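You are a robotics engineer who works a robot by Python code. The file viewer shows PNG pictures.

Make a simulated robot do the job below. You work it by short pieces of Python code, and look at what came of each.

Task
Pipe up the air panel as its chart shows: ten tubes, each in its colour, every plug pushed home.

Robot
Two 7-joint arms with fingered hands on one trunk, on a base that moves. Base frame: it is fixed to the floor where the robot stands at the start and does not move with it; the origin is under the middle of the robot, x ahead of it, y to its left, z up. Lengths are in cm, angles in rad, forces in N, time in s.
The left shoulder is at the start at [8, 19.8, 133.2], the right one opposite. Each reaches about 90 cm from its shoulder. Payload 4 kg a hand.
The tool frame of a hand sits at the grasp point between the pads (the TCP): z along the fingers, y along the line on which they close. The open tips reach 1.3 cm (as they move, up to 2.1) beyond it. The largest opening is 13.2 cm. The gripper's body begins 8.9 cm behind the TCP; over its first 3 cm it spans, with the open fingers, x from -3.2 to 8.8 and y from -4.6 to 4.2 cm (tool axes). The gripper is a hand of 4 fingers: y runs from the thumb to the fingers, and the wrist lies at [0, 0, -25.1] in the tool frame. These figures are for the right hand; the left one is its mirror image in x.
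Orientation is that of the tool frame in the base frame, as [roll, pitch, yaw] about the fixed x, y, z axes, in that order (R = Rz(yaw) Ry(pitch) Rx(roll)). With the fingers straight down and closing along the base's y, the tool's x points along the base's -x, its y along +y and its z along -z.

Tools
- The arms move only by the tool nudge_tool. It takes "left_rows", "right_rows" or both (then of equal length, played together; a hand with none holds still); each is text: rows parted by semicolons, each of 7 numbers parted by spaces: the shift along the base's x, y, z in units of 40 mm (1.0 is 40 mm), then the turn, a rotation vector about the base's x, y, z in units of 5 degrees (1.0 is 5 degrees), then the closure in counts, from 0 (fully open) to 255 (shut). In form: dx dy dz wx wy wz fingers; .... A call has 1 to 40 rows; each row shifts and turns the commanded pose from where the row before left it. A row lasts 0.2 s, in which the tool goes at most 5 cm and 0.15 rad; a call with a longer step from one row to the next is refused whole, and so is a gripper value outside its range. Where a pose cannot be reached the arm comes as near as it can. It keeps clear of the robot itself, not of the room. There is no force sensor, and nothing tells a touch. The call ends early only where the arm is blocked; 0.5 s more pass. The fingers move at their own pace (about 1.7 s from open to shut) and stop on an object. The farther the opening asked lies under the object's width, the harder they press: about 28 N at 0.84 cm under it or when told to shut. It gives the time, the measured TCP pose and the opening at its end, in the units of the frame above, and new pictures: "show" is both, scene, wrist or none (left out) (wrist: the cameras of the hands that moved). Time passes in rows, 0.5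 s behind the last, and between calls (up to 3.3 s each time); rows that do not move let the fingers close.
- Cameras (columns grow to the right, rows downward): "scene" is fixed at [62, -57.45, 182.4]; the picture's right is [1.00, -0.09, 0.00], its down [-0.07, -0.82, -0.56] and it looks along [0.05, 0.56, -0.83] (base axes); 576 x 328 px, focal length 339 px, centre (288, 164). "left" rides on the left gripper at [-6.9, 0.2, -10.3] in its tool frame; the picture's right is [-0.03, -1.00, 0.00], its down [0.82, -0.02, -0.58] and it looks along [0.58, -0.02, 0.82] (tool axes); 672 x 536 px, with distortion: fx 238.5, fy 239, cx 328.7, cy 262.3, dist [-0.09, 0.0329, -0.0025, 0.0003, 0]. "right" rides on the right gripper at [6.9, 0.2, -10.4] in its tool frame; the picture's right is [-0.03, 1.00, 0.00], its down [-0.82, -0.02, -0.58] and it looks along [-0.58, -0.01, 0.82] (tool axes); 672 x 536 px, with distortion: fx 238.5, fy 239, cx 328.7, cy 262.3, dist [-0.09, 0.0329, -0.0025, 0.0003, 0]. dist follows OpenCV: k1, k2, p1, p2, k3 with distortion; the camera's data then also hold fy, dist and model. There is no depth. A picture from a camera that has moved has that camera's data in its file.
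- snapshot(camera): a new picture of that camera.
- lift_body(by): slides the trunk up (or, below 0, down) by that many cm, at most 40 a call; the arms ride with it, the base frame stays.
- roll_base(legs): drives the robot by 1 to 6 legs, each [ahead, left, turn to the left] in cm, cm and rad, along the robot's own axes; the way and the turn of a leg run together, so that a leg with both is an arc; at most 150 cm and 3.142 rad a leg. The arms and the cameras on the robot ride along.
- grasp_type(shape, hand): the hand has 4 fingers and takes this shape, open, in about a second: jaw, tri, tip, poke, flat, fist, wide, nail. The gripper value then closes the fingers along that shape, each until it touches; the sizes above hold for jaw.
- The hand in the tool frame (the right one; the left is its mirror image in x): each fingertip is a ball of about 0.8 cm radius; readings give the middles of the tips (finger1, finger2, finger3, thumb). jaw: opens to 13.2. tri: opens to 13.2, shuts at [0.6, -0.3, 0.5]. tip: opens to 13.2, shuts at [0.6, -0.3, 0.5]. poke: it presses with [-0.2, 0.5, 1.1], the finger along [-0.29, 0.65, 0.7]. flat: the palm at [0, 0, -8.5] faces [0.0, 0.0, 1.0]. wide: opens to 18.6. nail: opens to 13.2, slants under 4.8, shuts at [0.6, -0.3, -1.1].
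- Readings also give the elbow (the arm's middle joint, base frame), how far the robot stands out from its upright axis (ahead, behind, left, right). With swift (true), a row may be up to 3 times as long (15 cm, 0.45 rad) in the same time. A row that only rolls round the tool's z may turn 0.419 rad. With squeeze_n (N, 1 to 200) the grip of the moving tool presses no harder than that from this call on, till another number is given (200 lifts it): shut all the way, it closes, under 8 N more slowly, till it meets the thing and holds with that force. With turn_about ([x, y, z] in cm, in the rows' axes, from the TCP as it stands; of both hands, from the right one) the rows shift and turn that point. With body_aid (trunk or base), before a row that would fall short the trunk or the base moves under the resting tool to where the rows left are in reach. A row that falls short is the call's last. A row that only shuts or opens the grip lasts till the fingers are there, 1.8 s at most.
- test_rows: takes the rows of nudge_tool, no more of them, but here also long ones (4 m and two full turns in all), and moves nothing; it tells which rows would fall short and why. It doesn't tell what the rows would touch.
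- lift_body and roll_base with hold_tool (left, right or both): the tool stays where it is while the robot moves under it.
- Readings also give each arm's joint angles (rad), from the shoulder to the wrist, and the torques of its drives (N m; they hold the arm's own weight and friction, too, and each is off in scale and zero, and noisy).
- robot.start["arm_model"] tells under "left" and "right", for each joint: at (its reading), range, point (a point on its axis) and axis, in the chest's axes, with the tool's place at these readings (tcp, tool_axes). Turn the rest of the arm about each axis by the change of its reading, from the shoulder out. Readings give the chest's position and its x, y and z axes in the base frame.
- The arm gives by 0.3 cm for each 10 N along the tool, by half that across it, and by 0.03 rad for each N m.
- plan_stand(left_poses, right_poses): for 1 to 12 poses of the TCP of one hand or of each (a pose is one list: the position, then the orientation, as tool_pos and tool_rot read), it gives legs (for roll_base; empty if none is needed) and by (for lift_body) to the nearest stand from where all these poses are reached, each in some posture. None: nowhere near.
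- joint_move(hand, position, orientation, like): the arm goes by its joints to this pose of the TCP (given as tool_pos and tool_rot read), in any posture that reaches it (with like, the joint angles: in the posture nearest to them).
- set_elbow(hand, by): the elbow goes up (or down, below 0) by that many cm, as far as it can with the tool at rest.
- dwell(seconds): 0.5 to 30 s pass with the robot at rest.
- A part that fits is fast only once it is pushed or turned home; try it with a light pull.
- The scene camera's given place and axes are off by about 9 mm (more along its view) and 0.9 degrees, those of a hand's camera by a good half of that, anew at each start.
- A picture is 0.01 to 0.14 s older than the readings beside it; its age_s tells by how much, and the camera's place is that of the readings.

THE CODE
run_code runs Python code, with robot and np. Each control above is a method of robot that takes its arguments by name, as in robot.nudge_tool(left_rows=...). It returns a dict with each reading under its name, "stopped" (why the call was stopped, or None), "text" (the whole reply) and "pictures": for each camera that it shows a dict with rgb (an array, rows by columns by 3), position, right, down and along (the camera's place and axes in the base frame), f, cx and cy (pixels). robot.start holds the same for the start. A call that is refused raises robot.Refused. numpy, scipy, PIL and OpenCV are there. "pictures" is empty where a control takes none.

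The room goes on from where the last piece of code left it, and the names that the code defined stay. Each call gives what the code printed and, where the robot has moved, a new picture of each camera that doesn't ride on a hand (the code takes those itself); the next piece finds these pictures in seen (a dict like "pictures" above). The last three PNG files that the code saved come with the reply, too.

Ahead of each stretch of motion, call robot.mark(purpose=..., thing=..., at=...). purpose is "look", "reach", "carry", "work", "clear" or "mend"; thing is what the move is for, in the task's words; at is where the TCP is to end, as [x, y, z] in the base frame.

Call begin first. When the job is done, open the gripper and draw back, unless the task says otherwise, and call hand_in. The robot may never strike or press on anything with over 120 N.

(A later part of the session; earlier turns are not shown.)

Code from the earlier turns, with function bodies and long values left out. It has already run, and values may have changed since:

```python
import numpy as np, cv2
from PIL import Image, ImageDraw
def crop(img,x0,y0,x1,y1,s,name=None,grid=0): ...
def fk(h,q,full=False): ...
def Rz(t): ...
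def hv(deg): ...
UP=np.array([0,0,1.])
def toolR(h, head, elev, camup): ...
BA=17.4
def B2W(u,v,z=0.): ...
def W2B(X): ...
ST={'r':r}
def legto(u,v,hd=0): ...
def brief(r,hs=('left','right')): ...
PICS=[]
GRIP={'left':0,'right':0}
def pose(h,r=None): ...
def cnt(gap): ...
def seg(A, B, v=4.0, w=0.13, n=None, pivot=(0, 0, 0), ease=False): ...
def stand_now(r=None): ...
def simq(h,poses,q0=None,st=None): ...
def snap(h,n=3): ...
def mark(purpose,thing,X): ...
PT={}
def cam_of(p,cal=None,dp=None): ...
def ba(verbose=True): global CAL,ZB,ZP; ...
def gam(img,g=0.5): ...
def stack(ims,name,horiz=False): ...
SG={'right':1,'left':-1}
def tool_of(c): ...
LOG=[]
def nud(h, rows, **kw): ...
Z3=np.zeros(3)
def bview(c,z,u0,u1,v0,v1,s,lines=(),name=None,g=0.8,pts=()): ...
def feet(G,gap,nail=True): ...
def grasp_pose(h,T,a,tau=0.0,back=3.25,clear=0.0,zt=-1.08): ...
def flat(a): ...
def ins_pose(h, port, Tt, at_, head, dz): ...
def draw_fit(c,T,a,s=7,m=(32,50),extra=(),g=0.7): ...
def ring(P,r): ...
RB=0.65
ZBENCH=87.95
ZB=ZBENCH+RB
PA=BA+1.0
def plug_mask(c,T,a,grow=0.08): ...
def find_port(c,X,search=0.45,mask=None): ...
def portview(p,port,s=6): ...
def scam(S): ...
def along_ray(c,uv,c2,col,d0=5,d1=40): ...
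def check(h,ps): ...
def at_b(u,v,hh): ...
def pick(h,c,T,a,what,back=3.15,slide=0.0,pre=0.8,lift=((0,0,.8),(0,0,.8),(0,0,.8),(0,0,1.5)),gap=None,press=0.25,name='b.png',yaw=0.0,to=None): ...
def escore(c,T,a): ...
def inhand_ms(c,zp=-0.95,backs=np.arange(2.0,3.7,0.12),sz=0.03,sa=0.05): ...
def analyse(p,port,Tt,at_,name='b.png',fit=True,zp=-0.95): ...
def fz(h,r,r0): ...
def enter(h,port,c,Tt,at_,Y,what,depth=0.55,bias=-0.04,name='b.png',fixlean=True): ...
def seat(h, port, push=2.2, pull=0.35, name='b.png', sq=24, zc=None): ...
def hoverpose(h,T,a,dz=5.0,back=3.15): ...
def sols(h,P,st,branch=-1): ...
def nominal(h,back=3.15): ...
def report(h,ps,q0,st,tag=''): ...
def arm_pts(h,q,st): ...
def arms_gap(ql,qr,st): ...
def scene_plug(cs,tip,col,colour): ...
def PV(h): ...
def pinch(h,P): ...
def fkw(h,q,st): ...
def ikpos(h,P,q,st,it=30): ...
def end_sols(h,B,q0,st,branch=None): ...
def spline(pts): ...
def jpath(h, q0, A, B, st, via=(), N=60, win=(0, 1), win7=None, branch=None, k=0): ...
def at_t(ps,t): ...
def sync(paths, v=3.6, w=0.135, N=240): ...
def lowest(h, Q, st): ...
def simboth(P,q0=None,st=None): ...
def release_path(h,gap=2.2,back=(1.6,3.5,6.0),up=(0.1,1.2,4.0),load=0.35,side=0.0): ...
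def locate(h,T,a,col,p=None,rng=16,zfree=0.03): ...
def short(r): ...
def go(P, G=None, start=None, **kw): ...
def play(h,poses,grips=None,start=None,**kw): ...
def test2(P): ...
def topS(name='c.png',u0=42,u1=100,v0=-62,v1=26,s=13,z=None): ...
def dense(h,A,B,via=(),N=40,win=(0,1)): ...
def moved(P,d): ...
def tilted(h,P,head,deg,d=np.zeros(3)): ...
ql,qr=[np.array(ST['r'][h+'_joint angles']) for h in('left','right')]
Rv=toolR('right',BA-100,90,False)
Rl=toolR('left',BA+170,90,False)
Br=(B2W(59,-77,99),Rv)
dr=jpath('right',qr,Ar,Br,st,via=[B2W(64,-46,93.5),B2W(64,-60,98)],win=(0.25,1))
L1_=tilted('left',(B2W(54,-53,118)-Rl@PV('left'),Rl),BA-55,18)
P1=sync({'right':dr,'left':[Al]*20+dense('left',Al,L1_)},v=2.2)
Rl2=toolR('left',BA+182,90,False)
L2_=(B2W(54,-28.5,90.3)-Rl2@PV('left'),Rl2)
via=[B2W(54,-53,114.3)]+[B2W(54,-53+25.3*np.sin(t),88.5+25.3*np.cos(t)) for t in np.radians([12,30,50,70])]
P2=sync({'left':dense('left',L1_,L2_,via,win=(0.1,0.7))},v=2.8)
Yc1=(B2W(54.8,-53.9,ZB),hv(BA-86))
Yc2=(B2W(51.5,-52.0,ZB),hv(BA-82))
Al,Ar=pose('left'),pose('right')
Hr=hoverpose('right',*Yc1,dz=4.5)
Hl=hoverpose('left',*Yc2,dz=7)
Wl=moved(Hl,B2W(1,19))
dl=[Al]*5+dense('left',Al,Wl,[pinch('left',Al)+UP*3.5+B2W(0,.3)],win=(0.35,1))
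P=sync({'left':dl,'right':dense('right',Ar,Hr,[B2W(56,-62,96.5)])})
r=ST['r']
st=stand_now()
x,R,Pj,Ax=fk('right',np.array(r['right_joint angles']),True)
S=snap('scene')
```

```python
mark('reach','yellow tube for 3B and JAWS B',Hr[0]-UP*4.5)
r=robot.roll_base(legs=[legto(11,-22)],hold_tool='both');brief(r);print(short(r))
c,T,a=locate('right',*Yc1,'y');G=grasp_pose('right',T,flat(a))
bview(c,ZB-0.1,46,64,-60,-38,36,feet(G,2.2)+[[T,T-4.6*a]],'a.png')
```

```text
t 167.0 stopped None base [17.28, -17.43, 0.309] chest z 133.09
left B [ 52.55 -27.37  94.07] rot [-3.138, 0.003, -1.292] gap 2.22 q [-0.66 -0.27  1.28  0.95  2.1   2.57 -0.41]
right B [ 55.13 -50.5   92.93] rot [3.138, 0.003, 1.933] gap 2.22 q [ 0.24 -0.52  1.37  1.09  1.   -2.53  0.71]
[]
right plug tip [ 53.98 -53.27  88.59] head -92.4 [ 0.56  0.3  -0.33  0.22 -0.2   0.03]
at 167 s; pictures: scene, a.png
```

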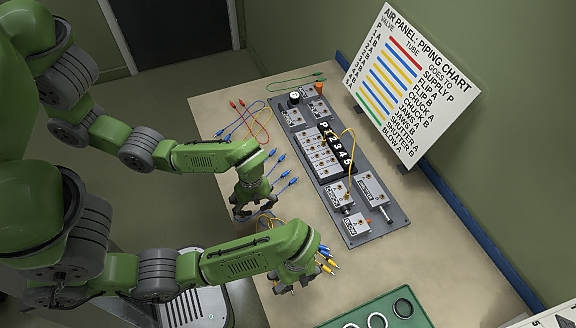

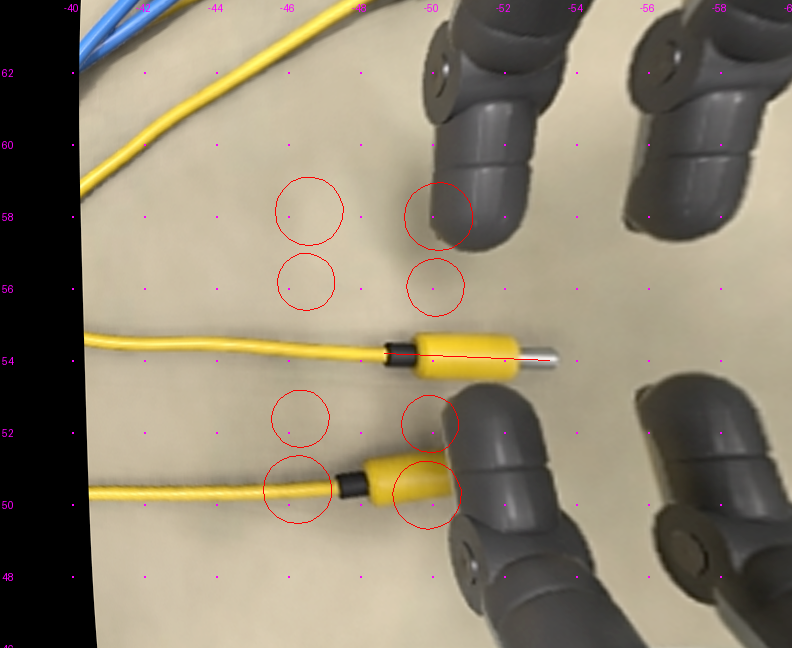

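```python
def pick(h,c,T,a,what,back=3.15,slide=0.0,gap=1.9,lift=((0,0,.8),(0,0,.8),(0,0,.8),(0,0,1.5)),press=0.25,name='b.png',yaw=0.0,to=None,o0=0.0):
    a=flat(a);a2=Rz(np.radians(yaw))@a;G=grasp_pose(h,T-back*a+back*a2,a2,back=back);G=(G[0]+UP*(ZBENCH+RB-ZB),G[1]);A=tool_of(c);l=np.cross(UP,a2)
    off=lambda o,hh:(G[0]+l*o+UP*hh,G[1])
    mark('reach',what,off(slide,0)[0])
    ps=seg(A,off(o0,1.7),v=1.8,w=0.12)
    if slide:
        ov=np.sign(slide)*(gap-1.3)/2;ps+=[off(o0,0.9),off(o0+(slide+ov-o0)*.25,.62)]+[off(o0+(slide+ov-o0)*k,.6) for k in((.65,1) if abs(slide)>.9 else (1,))]+[off(slide+ov,.58),off(slide,.3),off(slide,-press*.5),off(slide,-press)]
    else: ps+=[off(0,.8),off(0,.2),off(0,-press),off(0,-press)]
    n=len(ps);ps+=[ps[-1]]*3;g0=cnt(gap) if abs(gap-ST['r'][h+'_finger_gap'])>0.28 else GRIP[h]
    r=play(h,ps,[g0]*n+[255]*3,start=A,squeeze_n=5);print(' tq',r[h+'_joint torques'],'tips',r[h+'_fingertips'])
    pg=snap(h,1)
    mark('carry',what,r[h+'_tool_pos'] if to is None else to)
    r=nud(h,[(B2W(*d),Z3,255) for d in lift]);print(' tips',r[h+'_fingertips'])
    p=snap(h,2);c=cam_of(p);Tt,at_,rr=inhand_ms(c);print(' in hand',Tt,at_,rr);X,R=tool_of(c)
    stack([crop(gam(pg['rgb'],.6),270,190,405,345,3),draw_fit(c,X+R@Tt,R@at_,s=3,m=(68,78))],name,True)
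    HOLD[h]=(Tt,at_);return c,Tt,at_
HOLD={}
c,Tt,at_=pick('right',c,T,a,'yellow tube plug for valve 3B',slide=1.6,o0=0.05,to=PT['B3']+UP*4,lift=((0,0,.8),(0,0,.8),(.3,-.3,.8),(.8,-.8,1.2)))
```

```text
right t 170.6 at [ 55.9  -48.32  87.65] err [0.11 0.08 0.23] 0.5 deg gap 0.62 q [ 0.18 -0.47  1.22  1.1   0.85 -2.33  0.72]
 tq [0.03, 5.74, 10.12, 4.54, 0.17, -0.02, 0.01] tips [[1.82, 0.73, -1.19], [-1.78, 1.34, -1.16], [-1.85, -1.38, -1.11], [1.85, -0.87, -1.06]]
right t 171.9 None at B [ 56.88 -49.47  90.97] gap 0.32 tq [-0.69, 8.01, 12.36, 5.64, 0.13, -0.07, 0.04]
 tips [[1.75, 0.69, -1.06], [-1.74, 1.17, -1.09], [-1.78, -1.25, -1.09], [1.85, -0.87, -1.06]]
 in hand [-4.51  0.05 -0.6 ] [-0.99  0.03  0.13] [ 0.13 -0.05  0.05 -0.12  0.34 -0.2 ]
at 172 s; pictures: scene, b.png
```

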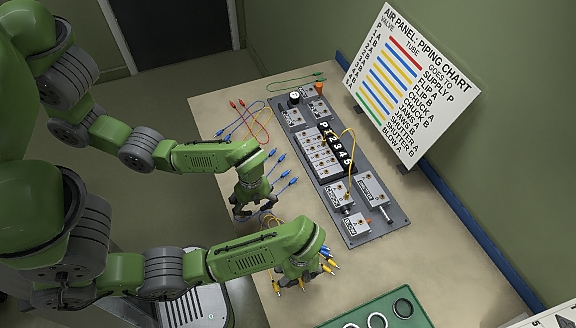

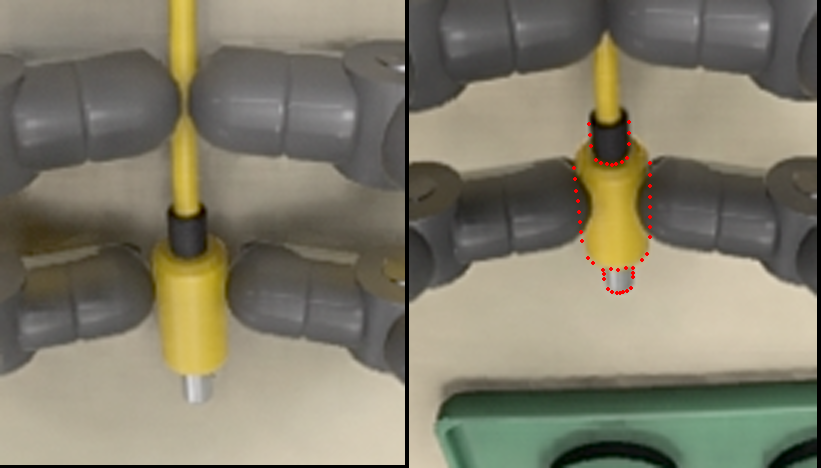

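```python
import inspect
names='unit flat head_of ray proj onz tri crop gam stack overlay snap cam_of scam toolcam tool_of to_tool bview topS feet along_ray fit_plug fit2 draw_fit ring find_port add_ports ba inhand_ms locate analyse portview pose toolR grasp_pose hoverpose ins_pose nominal PV pinch moved tilted cnt mkstand stand_now legto seg dense jpath sync swing sols end_sols simq simboth check test2 lowest arms_gap go play nud mark pick enter seat release_path fz brief'.split()
cs=topS('c.png',42,104,-70,30,11)
p=snap('right',3);c=cam_of(p);Tt,at_,rr=inhand_ms(c);print(Tt,at_,rr,HOLD['right'])
X,R=tool_of(c)
stack([draw_fit(c,X+R@Tt,R@at_,s=5,m=(60,66)),crop(gam(p['rgb'],.7),270,190,405,345,4)],'b.png',True)
Image.fromarray(gam(p['rgb'],.7).astype(np.uint8)).save('a.png')
brief(ST['r'])
print(SG,PV('right'),PV('left'),nominal('right'),nominal('left'),cnt(2.2),cnt(1.9),RB,ZB,ZP,ZBENCH)
```

```text
[-4.51  0.05 -0.6 ] [-0.99  0.03  0.13] [ 0.13 -0.07  0.05 -0.11  0.33 -0.2 ] (array([-4.51,  0.05, -0.6 ]), array([-0.99,  0.03,  0.13]))
t 171.9 stopped None base [17.3, -17.43, 0.309] chest z 133.19
left B [ 52.28 -27.46  94.03] rot [-3.138, 0.003, -1.292] gap 2.22 q [-0.66 -0.27  1.28  0.96  2.1   2.57 -0.41]
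right B [ 56.88 -49.47  90.97] rot [-3.14, 0.002, 1.839] gap 0.32 q [ 0.2  -0.45  1.32  1.03  0.93 -2.43  0.77]
{'right': 1, 'left': -1} [-1.8  0.  -1. ] [ 1.8  0.  -1. ] (array([-4.95,  0.  , -0.95]), array([-1.,  0.,  0.])) (array([ 4.95,  0.  , -0.95]), array([1., 0., 0.])) 212 218 0.65 88.60000000000001 92.96190755277523 87.95
at 172 s; pictures: c.png, b.png, a.png
```

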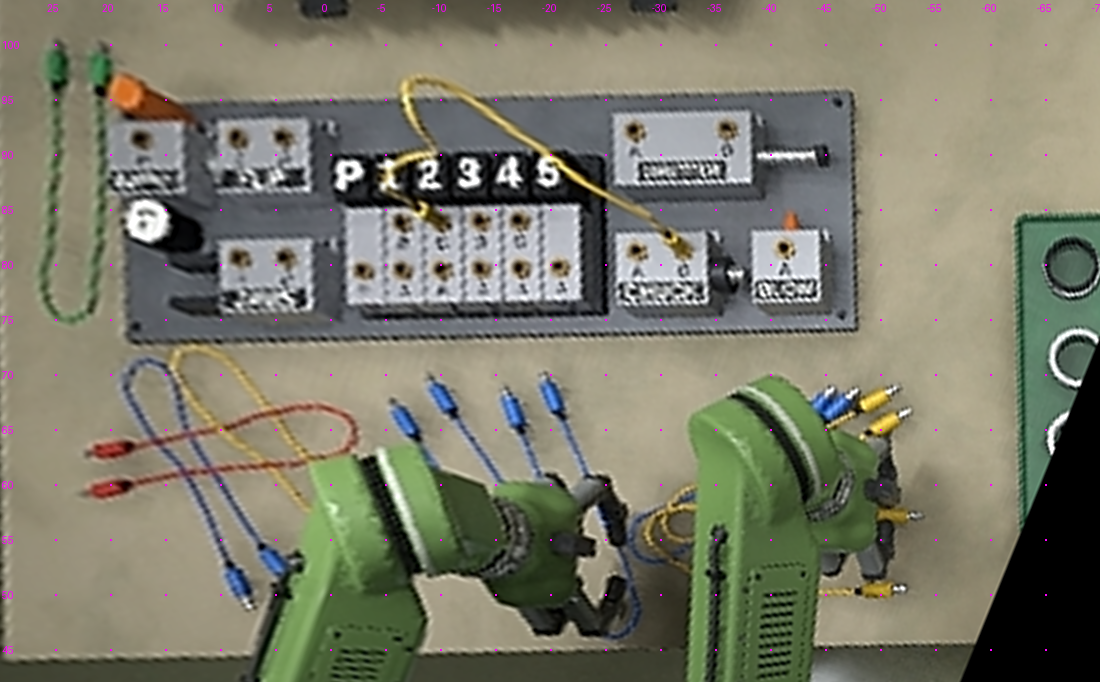

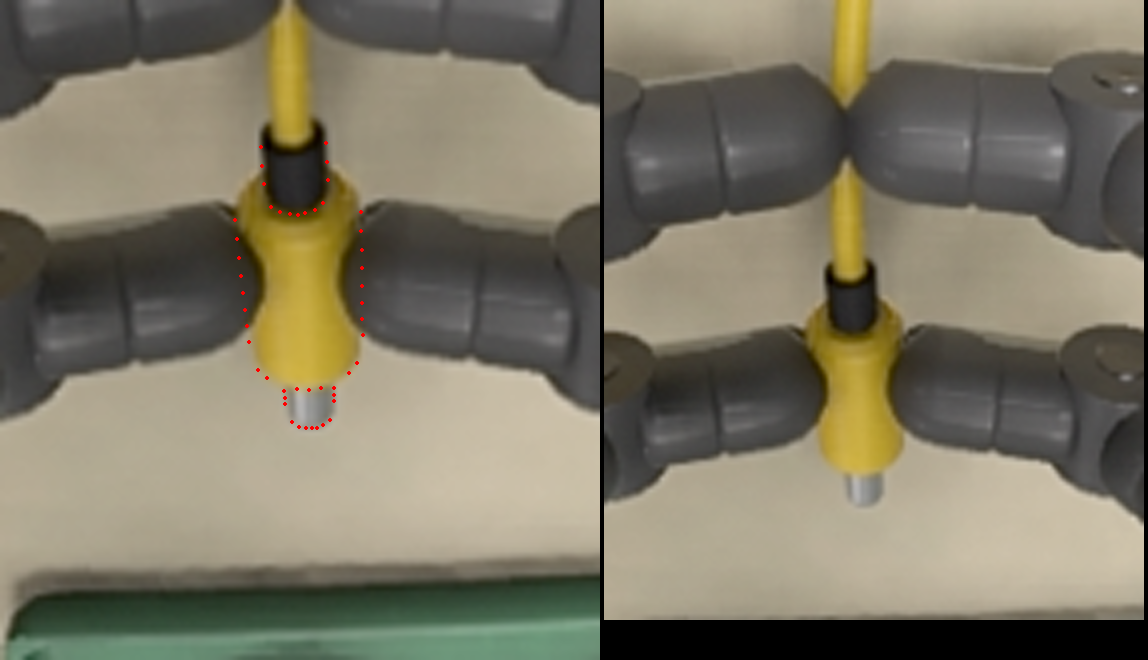

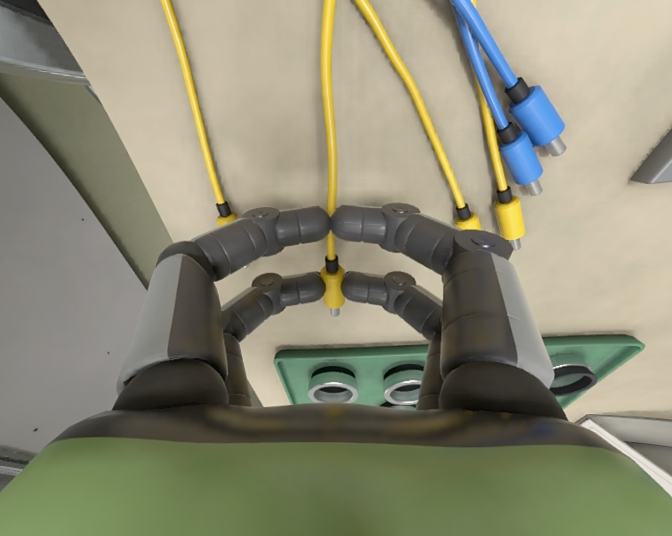

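```python
for i,r in enumerate(LOG):
    if r['right_finger_gap']<1.5:
        print(i,r['t'],W2B(r['right_tool_pos']),r['right_finger_gap'],r['right_fingertips'])
print(type(PICS),len(PICS))
```

```text
2 12.9 [ 65.61 -35.18  89.46] 0.84 [[1.77, 0.76, 0.28], [-1.8, 1.23, 0.52], [-1.77, -1.04, 0.41], [1.79, -0.82, 0.43]]
3 14.8 [ 65.62 -35.46  96.64] 0.47 [[1.84, 0.92, 0.3], [-1.88, 0.76, 0.41], [-1.76, -0.54, 0.4], [1.79, -0.92, 0.53]]
7 25.1 [ 65.89 -36.48  87.98] 0.87 [[1.89, 1.08, -1.17], [-1.84, 1.44, -1.01], [-1.83, -1.23, -1.0], [1.77, -1.33, -0.96]]
8 26.4 [ 65.82 -36.46  92.11] 0.93 [[1.87, 1.28, -1.05], [-1.76, 1.16, -1.06], [-1.77, -1.24, -1.07], [1.8, -1.28, -1.06]]
10 29.4 [ 69.85 -37.53  87.65] 1.19 [[1.81, 1.31, -1.07], [-1.82, 1.18, -1.12], [-1.76, -1.11, -1.03], [1.73, -1.39, -1.1]]
11 31.0 [ 69.49 -37.62  90.58] 0.33 [[1.76, 1.28, -1.11], [-1.84, 0.64, -1.07], [-1.82, -0.48, -1.16], [1.78, -1.15, -1.07]]
13 36.9 [ 65.45 -27.04  87.61] 0.57 [[1.76, 0.76, -1.06], [-1.83, 1.36, -1.06], [-1.74, -1.26, -1.15], [1.69, -0.91, -1.18]]
14 38.4 [ 65.45 -27.33  91.34] 0.52 [[1.8, 0.68, -1.01], [-1.81, 1.26, -1.12], [-1.87, -1.21, -1.13], [1.69, -0.91, -1.18]]
15 44.2 [ 82.9  -12.74 100.66] 0.53 [[1.8, 0.68, -1.01], [-1.93, 1.16, -1.13], [-1.87, -1.21, -1.13], [1.69, -0.91, -1.18]]
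16 45.2 [ 83.11 -12.82  98.26] 0.53 [[1.8, 0.68, -1.01], [-1.93, 1.16, -1.13], [-1.87, -1.21, -1.13], [1.69, -0.91, -1.18]]
17 46.5 [ 82.99 -13.03  97.55] 0.52 [[1.8, 0.68, -1.01], [-1.8, 1.21, -1.27], [-1.87, -1.21, -1.13], [1.69, -0.91, -1.18]]
18 47.8 [ 83.06 -13.02  96.82] 0.33 [[1.78, 0.39, -1.31], [-1.78, 1.1, -1.22], [-1.8, -1.13, -1.22], [1.88, -0.73, -1.2]]
19 49.0 [ 83.   -13.03  96.42] 0.21 [[1.81, 0.25, -1.28], [-1.78, 1.1, -1.22], [-1.8, -1.13, -1.22], [1.95, -0.56, -1.2]]
20 49.6 [ 83.01 -13.02  96.4 ] 0.21 [[1.81, 0.25, -1.28], [-1.78, 1.1, -1.22], [-1.8, -1.13, -1.22], [1.95, -0.56, -1.2]]
21 50.6 [ 82.99 -12.96  96.4 ] 0.2 [[1.81, 0.25, -1.28], [-1.78, 1.1, -1.22], [-1.8, -1.13, -1.22], [1.95, -0.56, -1.2]]
22 51.2 [ 82.97 -12.97  96.51] 0.15 [[1.81, 0.25, -1.28], [-1.78, 1.1, -1.22], [-1.8, -1.13, -1.22], [1.95, -0.56, -1.2]]
27 66.0 [ 70.66 -24.84  87.83] 0.09 [[1.77, 1.28, -1.25], [-1.81, 1.19, -1.1], [-1.88, -1.19, -1.08], [1.91, -0.07, -1.22]]
28 67.2 [ 69.29 -24.74  91.67] 0.01 [[1.78, 1.18, -1.27], [-1.83, 1.15, -1.11], [-1.88, -1.19, -1.08], [1.91, -0.07, -1.22]]
30 72.6 [ 67.83 -28.69  87.67] 0.83 [[1.81, 0.87, -1.08], [-1.8, 1.28, -1.11], [-1.78, -1.34, -1.13], [1.95, -1.06, -1.07]]
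31 74.0 [ 67.97 -28.69  91.11] 0.41 [[1.82, 0.55, -1.09], [-1.8, 1.25, -1.23], [-1.79, -1.22, -1.11], [1.88, -0.89, -1.16]]
32 78.1 [ 80.15 -34.24  98.25] 0.41 [[1.82, 0.55, -1.09], [-1.8, 1.25, -1.23], [-1.79, -1.22, -1.11], [1.88, -0.89, -1.16]]
33 79.7 [ 80.38 -34.19  96.78] 0.41 [[1.82, 0.55, -1.09], [-1.8, 1.25, -1.23], [-1.79, -1.22, -1.11], [1.88, -0.89, -1.16]]
34 81.5 [ 80.38 -34.12  95.82] 0.13 [[1.8, 0.4, -1.29], [-1.8, 0.98, -1.32], [-1.79, -1.1, -1.17], [1.94, -0.56, -1.2]]
35 82.9 [ 80.21 -34.13  97.13] 0.11 [[1.8, 0.4, -1.29], [-1.8, 0.98, -1.32], [-1.79, -1.1, -1.17], [1.94, -0.56, -1.2]]
36 84.6 [ 80.25 -34.25  96.45] 0.0 [[1.79, 0.43, -1.14], [-1.87, 1.1, -1.04], [-1.77, -1.17, -1.1], [1.94, -0.72, -1.02]]
38 90.4 [ 80.52 -34.28  97.31] 0.23 [[1.82, 0.66, -1.05], [-1.81, 1.12, -1.13], [-1.81, -1.2, -1.12], [1.94, -0.74, -1.15]]
39 92.5 [ 80.64 -34.27  96.34] 0.07 [[1.82, 0.6, -1.09], [-1.81, 1.12, -1.13], [-1.75, -1.04, -1.12], [1.87, -0.57, -1.08]]
40 94.5 [ 80.47 -34.31  97.61] 0.07 [[1.82, 0.6, -1.09], [-1.85, 1.0, -1.25], [-1.75, -1.04, -1.12], [1.87, -0.57, -1.08]]
41 96.1 [ 80.61 -34.22  96.51] 0.1 [[1.82, 0.6, -1.09], [-1.88, 1.18, -1.19], [-1.75, -1.04, -1.12], [1.87, -0.57, -1.08]]
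42 97.1 [ 80.66 -34.25  96.58] 0.1 [[1.82, 0.6, -1.09], [-1.88, 1.18, -1.19], [-1.75, -1.04, -1.12], [1.87, -0.57, -1.08]]
51 140.6 [ 62.36 -40.26  90.5 ] 0.01 [[1.74, 0.41, -1.13], [-1.74, 0.5, -1.05], [-1.82, -0.49, -1.11], [1.91, -0.67, -1.11]]
54 170.6 [ 55.9  -48.32  87.65] 0.62 [[1.82, 0.73, -1.19], [-1.78, 1.34, -1.16], [-1.85, -1.38, -1.11], [1.85, -0.87, -1.06]]
55 171.9 [ 56.88 -49.47  90.97] 0.32 [[1.75, 0.69, -1.06], [-1.74, 1.17, -1.09], [-1.78, -1.25, -1.09], [1.85, -0.87, -1.06]]
<class 'list'> 70
at 172 s; pictures: none, as the robot has not moved
```

```python
print([ (i,q.get('hand'),q.get('t')) for i,q in enumerate(PICS)] if isinstance(PICS[0],dict) else type(PICS[0]))
print(PICS[0].keys())
```

```text
[(0, 'left', 0.0), (1, 'right', 0.0), (2, 'left', 3.1), (3, 'right', 3.1), (4, 'right', 5.9), (5, 'right', 5.9), (6, 'right', 7.6), (7, 'right', 8.7), (8, 'right', 11.4), (9, 'right', 12.9), (10, 'right', 14.8), (11, 'right', 21.5), (12, 'right', 23.2), (13, 'right', 25.1), (14, 'right', 26.4), (15, 'right', 28.4), (16, 'right', 29.4), (17, 'right', 31.0), (18, 'right', 34.5), (19, 'right', 36.9), (20, 'right', 38.4), (21, 'right', 44.2), (22, 'right', 44.2), (23, 'right', 45.2), (24, 'right', 46.5), (25, 'right', 47.8), (26, 'right', 49.0), (27, 'right', 49.6), (28, 'right', 50.6), (29, 'right', 51.2), (30, 'right', 55.3), (31, 'right', 58.4), (32, 'right', 60.5), (33, 'right', 62.2), (34, 'right', 62.2), (35, 'right', 66.0), (36, 'right', 67.2), (37, 'right', 70.3), (38, 'right', 72.6), (39, 'right', 74.0), (40, 'right', 78.1), (41, 'right', 79.7), (42, 'right', 81.5), (43, 'right', 82.9), (44, 'right', 84.6), (45, 'right', 86.8), (46, 'right', 92.5), (47, 'right', 94.5), (48, 'right', 96.1), (49, 'right', 97.1), (50, 'right', 99.8), (51, 'right', 104.3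), (52, 'right', 109.1), (53, 'left', 111.4), (54, 'left', 116.0), (55, 'left', 118.9), (56, 'right', 118.9), (57, 'left', 122.6), (58, 'right', 122.6), (59, 'left', 122.6), (60, 'right', 131.4), (61, 'left', 131.4), (62, 'right', 140.6), (63, 'left', 140.6), (64, 'left', 140.6), (65, 'left', 158.1), (66, 'right', 167.0), (67, 'right', 170.6), (68, 'right', 171.9), (69, 'right', 171.9)]
dict_keys(['position', 'right', 'down', 'along', 'f', 'cx', 'cy', 'fy', 'dist', 'model', 'age_s', 'rgb', 'hand', 'X', 'R', 'tips', 'q', 't', 'dp'])
at 172 s; pictures: none, as the robot has not moved
```

```python
stack([crop(gam(PICS[i]['rgb'],.7),300,205,370,335,3) for i in (20,39,40,67,69)],'b.png',True)
```

```text
at 172 s; pictures: b.png
```

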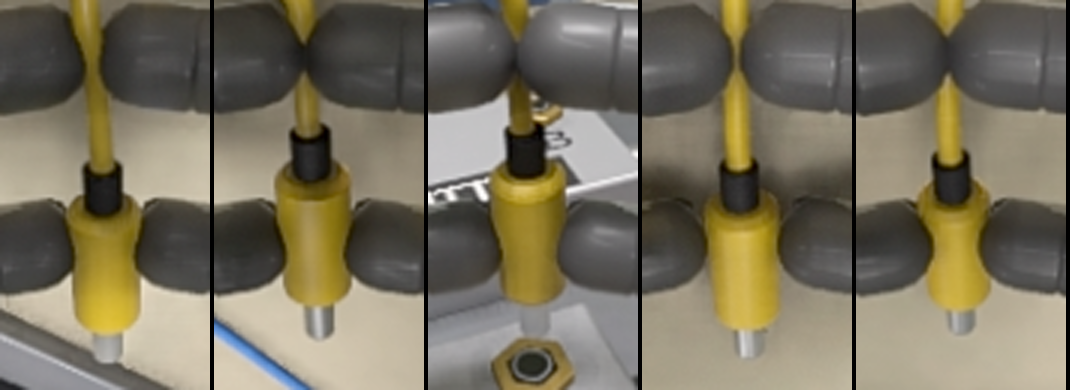

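```python
import dis
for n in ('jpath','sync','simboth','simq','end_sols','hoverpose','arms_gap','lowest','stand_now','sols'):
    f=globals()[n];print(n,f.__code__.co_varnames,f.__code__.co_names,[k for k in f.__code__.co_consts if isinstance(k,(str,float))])
st=stand_now();print(st,Yc1,Yc2)
A=pose('right');Pk=(B2W(65,-67,98),A[1])
j=jpath('right',np.array(ST['r']['right_joint angles']),A,Pk,st)
print(type(j),len(j),type(j[0]))
```

```text
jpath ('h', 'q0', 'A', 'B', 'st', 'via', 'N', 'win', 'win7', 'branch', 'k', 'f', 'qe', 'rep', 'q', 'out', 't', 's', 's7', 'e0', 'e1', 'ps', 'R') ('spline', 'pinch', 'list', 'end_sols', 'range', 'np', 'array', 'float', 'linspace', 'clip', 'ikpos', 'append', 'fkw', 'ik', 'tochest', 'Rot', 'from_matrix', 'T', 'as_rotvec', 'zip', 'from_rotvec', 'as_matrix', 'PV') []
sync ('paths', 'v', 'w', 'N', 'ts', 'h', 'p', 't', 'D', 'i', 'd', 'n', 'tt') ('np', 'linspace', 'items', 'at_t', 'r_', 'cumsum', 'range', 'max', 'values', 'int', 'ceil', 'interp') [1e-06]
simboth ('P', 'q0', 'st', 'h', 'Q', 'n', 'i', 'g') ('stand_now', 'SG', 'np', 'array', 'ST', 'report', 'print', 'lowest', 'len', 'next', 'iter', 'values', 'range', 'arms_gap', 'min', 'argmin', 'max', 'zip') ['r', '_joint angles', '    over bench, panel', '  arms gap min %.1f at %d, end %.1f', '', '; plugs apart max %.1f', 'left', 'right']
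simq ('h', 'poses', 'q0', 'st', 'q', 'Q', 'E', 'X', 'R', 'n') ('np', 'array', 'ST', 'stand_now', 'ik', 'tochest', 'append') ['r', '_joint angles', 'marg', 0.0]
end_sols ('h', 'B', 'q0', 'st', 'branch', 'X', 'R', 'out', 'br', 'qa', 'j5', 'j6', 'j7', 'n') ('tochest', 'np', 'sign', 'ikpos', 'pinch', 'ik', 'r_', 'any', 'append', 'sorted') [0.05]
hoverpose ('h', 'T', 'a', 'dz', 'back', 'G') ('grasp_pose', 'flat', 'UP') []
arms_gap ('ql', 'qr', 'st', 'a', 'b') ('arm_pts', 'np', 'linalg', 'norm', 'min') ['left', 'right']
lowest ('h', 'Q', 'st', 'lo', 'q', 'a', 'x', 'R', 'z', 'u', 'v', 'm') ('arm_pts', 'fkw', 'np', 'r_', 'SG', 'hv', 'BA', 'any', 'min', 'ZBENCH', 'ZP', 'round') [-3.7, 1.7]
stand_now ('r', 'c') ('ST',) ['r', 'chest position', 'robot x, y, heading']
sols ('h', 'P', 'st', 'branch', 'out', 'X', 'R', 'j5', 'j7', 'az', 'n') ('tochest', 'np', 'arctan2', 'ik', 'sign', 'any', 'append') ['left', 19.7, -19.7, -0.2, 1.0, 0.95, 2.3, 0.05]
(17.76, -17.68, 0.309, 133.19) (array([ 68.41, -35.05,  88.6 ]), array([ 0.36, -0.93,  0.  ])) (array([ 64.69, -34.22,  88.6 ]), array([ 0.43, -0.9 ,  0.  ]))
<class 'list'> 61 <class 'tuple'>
at 172 s; pictures: none, as the robot has not moved
```

```python
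cR=cam_of(PICS[-1]);
T2=B2W(51.1,-51.7,ZB);a2=hv(BA-85)
A=pose('right');Pk=(B2W(65,-67,98),A[1])
Hv=hoverpose('left',T2,a2,5.0)
P1=sync({'right':dense('right',A,Pk,via=[B2W(60,-59,96)]),'left':dense('left',pose('left'),Hv)})
print(len(P1['left']));Q1=simboth(P1);print(type(Q1))
test2(P1)
G2=grasp_pose('left',T2,a2,back=3.15)
qs={h:simq(h,P1[h])[0][-1] for h in P1};print(qs)
qlg=simq('left',seg(Hv,G2),qs['left'])[0][-1];print(qlg,arms_gap(qlg,qs['right'],st))
L0=moved(G2,UP*3.5);qs['left']=simq('left',[L0],qlg)[0][-1]
for hr,hl in ((35,18),(40,10),(30,0)):
    ER=ins_pose('right','B3',*HOLD['right'],PA+hr,10);EL=ins_pose('left','JB',*nominal('left'),PA+hl,10)
    P2=sync({'right':jpath('right',qs['right'],Pk,ER,st,via=[B2W(66,-56,112),B2W(72,-36,114)],win=(.15,1)),'left':jpath('left',qs['left'],L0,EL,st,via=[B2W(56,-36,112),B2W(66,-12,114)],win=(.15,1))})
    print(hr,hl,len(P2['left']))
    for h in P2: P2[h]+=[moved(P2[h][-1],-UP*z) for z in (3,6,9,11.2)]
    simboth(P2,qs)
```

```text
6
 right 6 err 0.00 end [ 0.51  0.29  1.02  0.61  0.96 -2.48  0.5 ] margin [1.36 0.78 0.33 0.58 1.86 0.33 2.26] minJ6 2.48 step 0.16
    over bench, panel [ 4.7 99. ]
 left 6 err 0.00 end [-0.96  0.44  0.66  0.72  2.3   2.3   0.2 ] margin [0.9  0.98 0.47 0.69 0.56 0.32 2.69] minJ6 2.30 step 0.14
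    over bench, panel [ 4.7 99. ]
  arms gap min -0.0 at 5, end -0.0; plugs apart max 25.2
<class 'dict'>
['every row is in reach']
{'right': array([ 0.51,  0.29,  1.02,  0.61,  0.96, -2.48,  0.5 ]), 'left': array([-0.96,  0.44,  0.66,  0.72,  2.3 ,  2.3 ,  0.2 ])}
[-0.96  0.47  0.52  0.74  2.41  2.13  0.31] 1.1080466431799625
35 18 23
 right 27 err 0.01 end [-0.26  0.15  0.38  1.    1.41 -0.44  0.38] margin [1.38 0.72 0.2  0.64 1.45 0.27 2.06] minJ6 0.44 step 0.16
    over bench, panel [ 4.5 -0.5]
 left 27 err 0.01 end [-0.14 -0.09  0.36  1.27  1.37  0.54 -0.07] margin [0.92 0.56 0.51 0.75 0.57 0.47 2.34] minJ6 0.54 step 0.17
    over bench, panel [ 3.4 -1.2]
  arms gap min 1.4 at 0, end 5.8; plugs apart max 24.6
40 10 23
 right 27 err 0.00 end [-0.21  0.17  0.44  0.9   1.56 -0.58  0.28] margin [1.38 0.74 0.2  0.64 1.3  0.27 2.2 ] minJ6 0.58 step 0.15
    over bench, panel [ 4.5 -0.5]
 left 27 err 0.02 end [-0.05 -0.02  0.13  1.47  1.53  0.28 -0.1 ] margin [0.92 0.54 0.53 0.69 0.57 0.47 2.1 ] minJ6 0.28 step 0.24
    over bench, panel [ 3.4 -1.2]
  arms gap min 1.5 at 0, end 6.6; plugs apart max 24.6
30 0 30
 right 34 err 0.02 end [-0.3   0.15  0.33  1.08  1.18 -0.31  0.56] margin [1.38 0.7  0.21 0.64 1.68 0.27 1.85] minJ6 0.31 step 0.18
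    over bench, panel [ 4.5 -0.5]
 left 34 err 0.02 end [ 0.07 -0.13  0.34  1.34 -1.28  0.07  2.82] margin [0.68 0.4  0.14 0.67 0.57 0.47 0.  ] minJ6 0.06 step 0.40
    over bench, panel [ 3.4 -1.2]
  arms gap min 0.1 at 12, end 6.3; plugs apart max 24.6
at 172 s; pictures: scene
```

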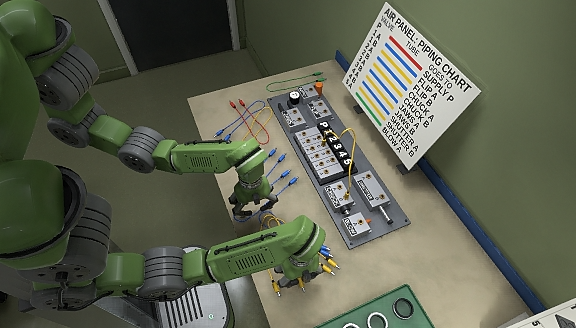

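```python
q0r=np.array(ST['r']['right_joint angles']);qlh=simq('left',P1['left'])[0][-1]
res=[]
for u in (56,60,65,70):
  for v in (-67,-71,-74):
    for z in (96,102):
      for yaw in (0,20,-20):
        Pk=(B2W(u,v,z),Rz(np.radians(yaw))@A[1]);Q,E=simq('right',seg(A,Pk),q0r)
        if E.max()<0.1: res.append((round(min(arms_gap(qlh,Q[-1],st),arms_gap(qlg,Q[-1],st)),1),u,v,z,yaw,round(np.linalg.norm(pinch('right',Pk)-T2),1)))
res.sort(key=lambda r:-r[0])
for r in res[:25]: print(r)
print([r for r in res if r[5]<25][:8])
```

```text
(np.float64(6.3), 56, -74, 102, -20, np.float64(28.3))
(np.float64(6.2), 56, -74, 96, 0, np.float64(26.0))
(np.float64(6.2), 56, -74, 96, 20, np.float64(26.0))
(np.float64(6.2), 56, -74, 96, -20, np.float64(25.7))
(np.float64(6.2), 56, -74, 102, 0, np.float64(28.5))
(np.float64(6.1), 56, -74, 102, 20, np.float64(28.5))
(np.float64(5.1), 56, -71, 96, 20, np.float64(23.3))
(np.float64(5.1), 56, -71, 102, 0, np.float64(26.0))
(np.float64(5.1), 56, -71, 102, -20, np.float64(25.8))
(np.float64(5.0), 56, -71, 96, 0, np.float64(23.2))
(np.float64(5.0), 56, -71, 96, -20, np.float64(23.0))
(np.float64(5.0), 56, -71, 102, 20, np.float64(26.1))
(np.float64(4.9), 60, -74, 96, 0, np.float64(27.0))
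(np.float64(4.8), 60, -74, 96, 20, np.float64(27.1))
(np.float64(4.8), 60, -74, 96, -20, np.float64(26.7))
(np.float64(4.8), 60, -74, 102, -20, np.float64(29.1))
(np.float64(4.7), 60, -74, 102, 0, np.float64(29.4))
(np.float64(4.7), 60, -74, 102, 20, np.float64(29.6))
(np.float64(3.7), 60, -71, 102, -20, np.float64(26.7))
(np.float64(3.6), 60, -71, 96, 20, np.float64(24.5))
(np.float64(3.6), 60, -71, 102, 0, np.float64(27.0))
(np.float64(3.5), 56, -67, 102, -20, np.float64(22.7))
(np.float64(3.5), 60, -71, 96, 0, np.float64(24.4))
(np.float64(3.5), 60, -71, 96, -20, np.float64(24.0))
(np.float64(3.5), 60, -71, 102, 20, np.float64(27.2))
[(np.float64(5.1), 56, -71, 96, 20, np.float64(23.3)), (np.float64(5.0), 56, -71, 96, 0, np.float64(23.2)), (np.float64(5.0), 56, -71, 96, -20, np.float64(23.0)), (np.float64(3.6), 60, -71, 96, 20, np.float64(24.5)), (np.float64(3.5), 56, -67, 102, -20, np.float64(22.7)), (np.float64(3.5), 60, -71, 96, 0, np.float64(24.4)), (np.float64(3.5), 60, -71, 96, -20, np.float64(24.0)), (np.float64(3.4), 56, -67, 102, 0, np.float64(22.9))]
at 172 s; pictures: none, as the robot has not moved
```

```python
Pk=(B2W(60,-70,96),A[1])
P1=sync({'right':dense('right',A,Pk,via=[B2W(58.5,-60,94)]),'left':dense('left',pose('left'),Hv)},v=3.0)
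simboth(P1)
if test2(P1):
    mark('reach','second plug of the yellow tube for 3B to JAWS B',Hv[0])
    go(P1,{'left':cnt(1.9),'right':255})
    pl=snap('left',3);pr=snap('right',2);c=cam_of(pr);Tt,at_,rr=inhand_ms(c);print(Tt,at_,rr,ST['r']['right_fingertips']);X,R=tool_of(c)
    stack([crop(gam(pr['rgb'],.7),300,205,370,335,4),Image.fromarray(gam(pl['rgb'],.7).astype(np.uint8))],'b.png',True)
```

```text
right 8 err 0.00 end [ 0.61  0.14  1.07  0.71  0.97 -2.49  0.4 ] margin [1.26 0.76 0.36 0.68 1.88 0.37 2.28] minJ6 2.45 step 0.09
    over bench, panel [ 3.6 99. ]
 left 8 err 0.00 end [-0.96  0.44  0.66  0.72  2.3   2.3   0.2 ] margin [0.9  0.96 0.45 0.69 0.56 0.31 2.67] minJ6 2.30 step 0.11
    over bench, panel [ 4.7 99. ]
  arms gap min 3.2 at 7, end 3.2; plugs apart max 25.2
['every row is in reach']
right t 174.0 at [ 59.89 -70.21  95.91] err [-0.11 -0.21 -0.09] 0.0 deg gap 0.27 q [ 0.61  0.13  1.11  0.69  0.97 -2.49  0.4 ]
left t 174.0 at [ 50.81 -46.95  92.7 ] err [ 0.15 -0.19  0.03] 0.1 deg gap 1.85 q [-0.96  0.44  0.69  0.7   2.3   2.3   0.21]
[-4.52  0.08 -0.57] [-0.99  0.04  0.13] [ 0.58  0.47 -0.02  0.08  0.02 -0.16] [[1.75, 0.69, -1.06], [-1.74, 1.17, -1.09], [-1.78, -1.25, -1.09], [1.85, -0.87, -1.06]]
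at 175 s; pictures: scene, b.png
```

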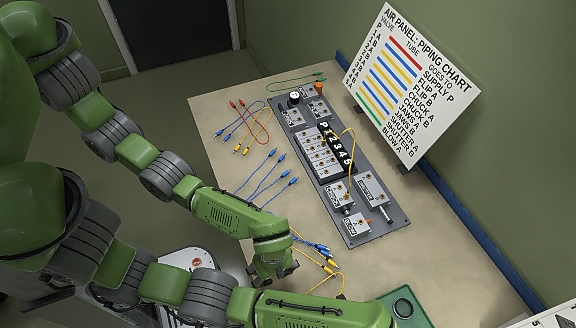

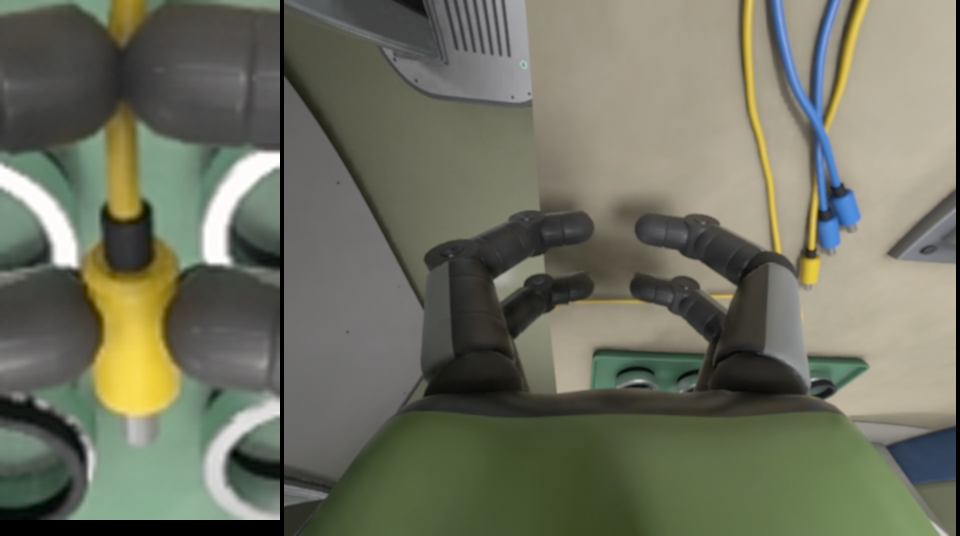

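```python
S=snap('scene');cs=scam(S)
crop(S['rgb'],200,190,420,328,5).save('a.png')
bview(cam_of(pr),ZB,36,76,-80,-30,18,name='c.png')
Image.fromarray(gam(pr['rgb'],.7).astype(np.uint8)).resize((1008,804),Image.BICUBIC).save('b.png')
```

```text
at 175 s; pictures: a.png, c.png, b.png
```

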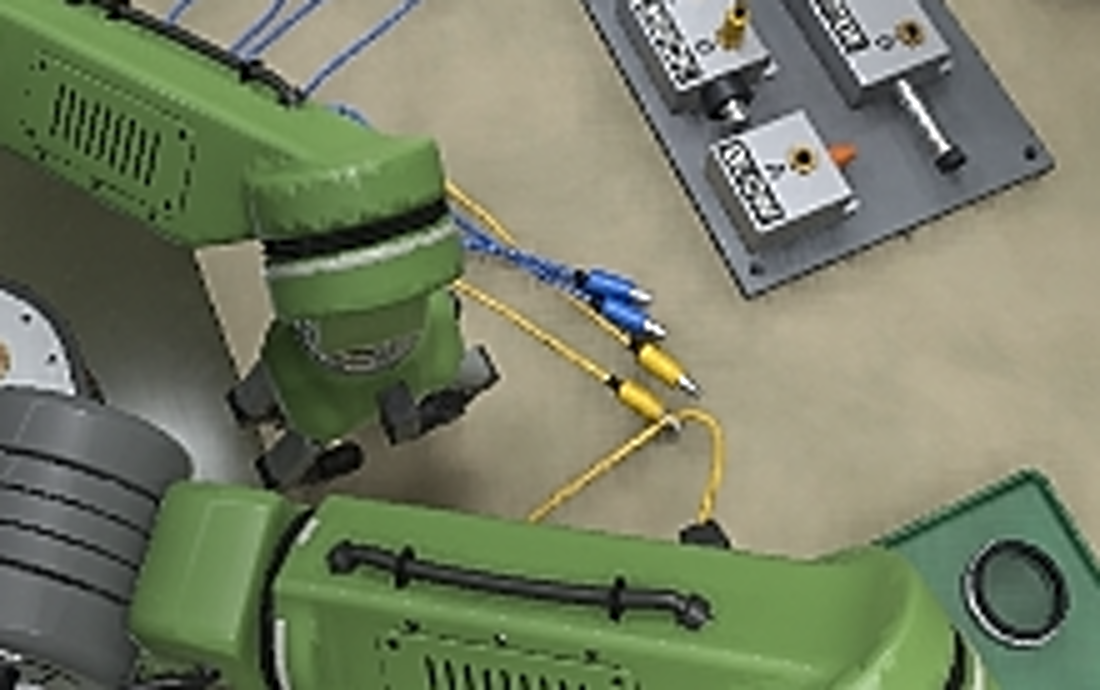

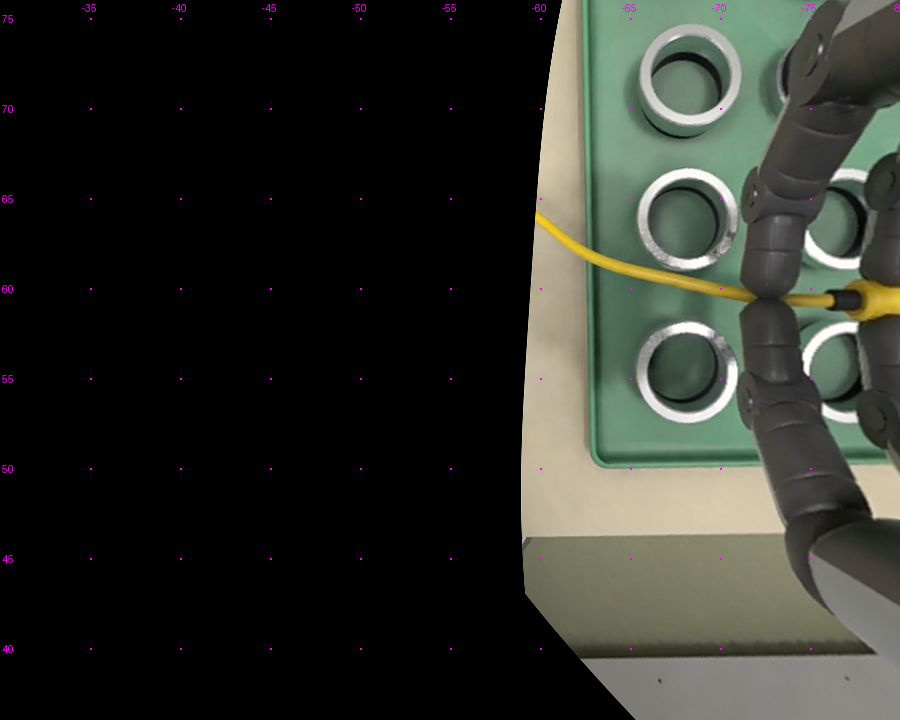

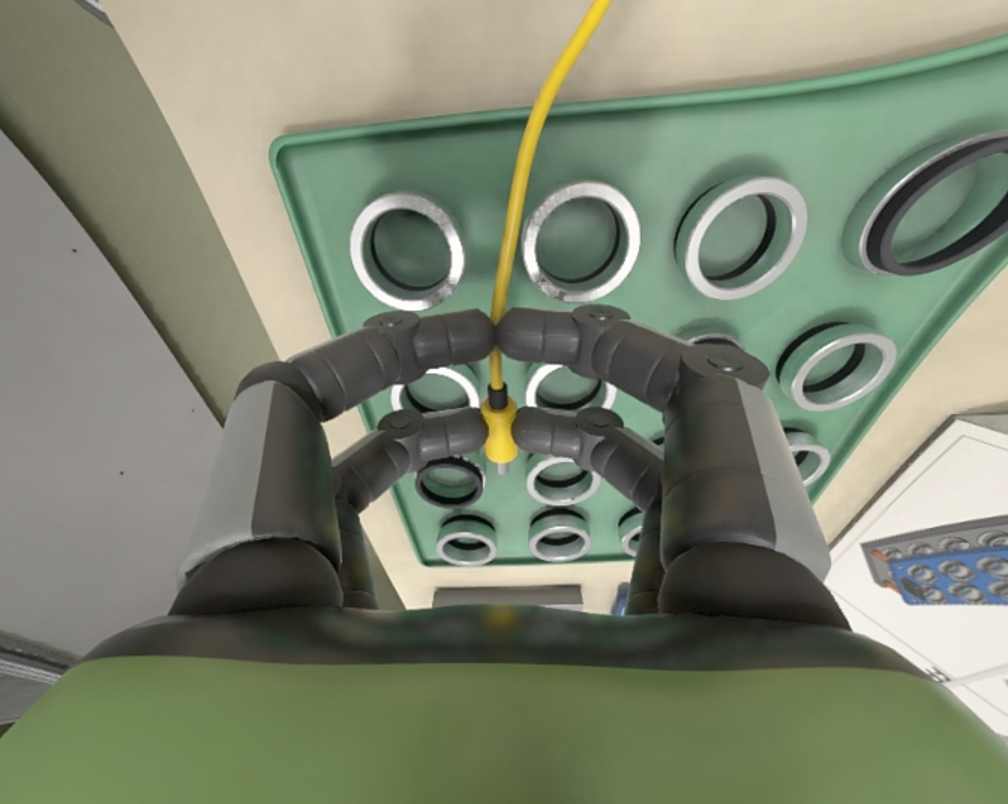

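```python
def level(h,P,head,elev=0):
    R=toolR(h,BA+head,elev,True);return P-R@PV(h),R
HOLD['right']=(Tt,at_)
qs={h:np.array(ST['r'][h+'_joint angles']) for h in ('left','right')}
for (ur,vr,zr,hr),(ul,vl,zl,hl) in [((76,-34,124,25),(68,2,108,20)),((78,-36,124,30),(70,0,110,25)),((78,-36,120,35),(70,0,110,25))]:
    ER=level('right',B2W(ur,vr,zr),hr,7);EL=level('left',B2W(ul,vl,zl),hl)
    P2=sync({'right':jpath('right',qs['right'],pose('right'),ER,st,via=[B2W(60,-68,110),B2W(66,-56,122)],win=(.15,1)),'left':jpath('left',qs['left'],pose('left'),EL,st,via=[B2W(55,-34,101),B2W(62,-14,108)],win=(.1,1))})
    print(len(P2['left']));simboth(P2);test2(P2)
print(toolR('right',BA,7,True)[:,2])
```

```text
20
 right 20 err 0.00 end [ 0.06 -0.35  1.32  1.36  0.91 -1.15  1.46] margin [1.26 0.66 0.14 0.74 1.81 0.3  1.55] minJ6 1.15 step 0.13
    over bench, panel [11.2 29.8]
 left 20 err 0.00 end [-0.15 -0.74  0.95  1.64  1.89  0.65 -0.72] margin [0.95 0.36 0.49 0.77 0.6  0.47 2.28] minJ6 0.65 step 0.17
    over bench, panel [ 6.1 99. ]
  arms gap min 6.3 at 0, end 26.9; plugs apart max 40.4
['every row is in reach']
20
 right 20 err 0.00 end [ 0.16 -0.25  1.33  1.18  1.14 -1.21  1.31] margin [1.26 0.68 0.12 0.74 1.72 0.31 1.69] minJ6 1.21 step 0.13
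    over bench, panel [11.2 28.9]
 left 20 err 0.00 end [-0.27 -0.64  1.03  1.52  1.71  0.89 -0.73] margin [0.95 0.38 0.46 0.78 0.6  0.47 2.28] minJ6 0.89 step 0.17
    over bench, panel [ 6.1 99. ]
  arms gap min 6.2 at 0, end 25.6; plugs apart max 40.1
['every row is in reach']
20
 right 20 err 0.00 end [ 0.2  -0.25  1.28  1.12  1.31 -1.22  1.13] margin [1.24 0.68 0.12 0.74 1.55 0.31 1.87] minJ6 1.22 step 0.12
    over bench, panel [11.1 24.9]
 left 20 err 0.00 end [-0.27 -0.64  1.03  1.52  1.71  0.89 -0.73] margin [0.95 0.38 0.46 0.78 0.6  0.47 2.28] minJ6 0.89 step 0.17
    over bench, panel [ 6.1 99. ]
  arms gap min 6.2 at 0, end 25.8; plugs apart max 39.6
['every row is in reach']
[ 0.95  0.3  -0.12]
at 175 s; pictures: scene
```

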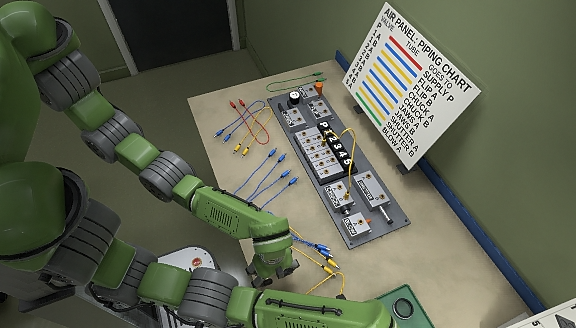

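```python
ER=level('right',B2W(77,-36,123),28,7);EL=level('left',B2W(70,0,109),22)
P2=sync({'right':jpath('right',qs['right'],pose('right'),ER,st,via=[B2W(59,-67,110),B2W(65,-56,122)],win=(.15,1)),'left':jpath('left',qs['left'],pose('left'),EL,st,via=[B2W(55,-34,101),B2W(62,-14,108)],win=(.1,1))},v=3.0,w=0.125)
simboth(P2)
def look(names=('left','right'),scene=True,box=(150,40,450,300)):
    ps={h:snap(h,2) for h in names}
    stack([Image.fromarray(gam(ps[h]['rgb'],.7).astype(np.uint8)) for h in names],'b.png',True)
    if scene:
        S=snap('scene');ps['scene']=S;crop(S['rgb'],*box,4).save('a.png')
    return ps
if test2(P2):
    mark('carry','yellow tube for 3B to JAWS B',ER[0])
    go(P2,{'left':cnt(2.6),'right':255})
    ps=look()
```

```text
right 22 err 0.00 end [ 0.14 -0.32  1.32  1.26  1.09 -1.18  1.33] margin [1.26 0.63 0.12 0.73 1.78 0.29 1.67] minJ6 1.18 step 0.12
    over bench, panel [10.6 27.9]
 left 22 err 0.00 end [-0.23 -0.66  0.99  1.55  1.78  0.79 -0.72] margin [0.94 0.37 0.48 0.76 0.6  0.46 2.29] minJ6 0.79 step 0.14
    over bench, panel [ 5.9 99. ]
  arms gap min 5.8 at 0, end 26.3; plugs apart max 39.9
['every row is in reach']
right t 180.5 at [ 78.13 -35.2  124.8 ] err [0.06 0.23 0.14] 0.4 deg gap 0.28 q [ 0.14 -0.29  1.3   1.28  1.07 -1.19  1.36]
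left t 180.5 at [ 71.04   0.55 111.01] err [0.11 0.18 0.21] 0.2 deg gap 2.34 q [-0.23 -0.66  1.    1.55  1.79  0.79 -0.73]
at 181 s; pictures: scene, b.png, a.png
```

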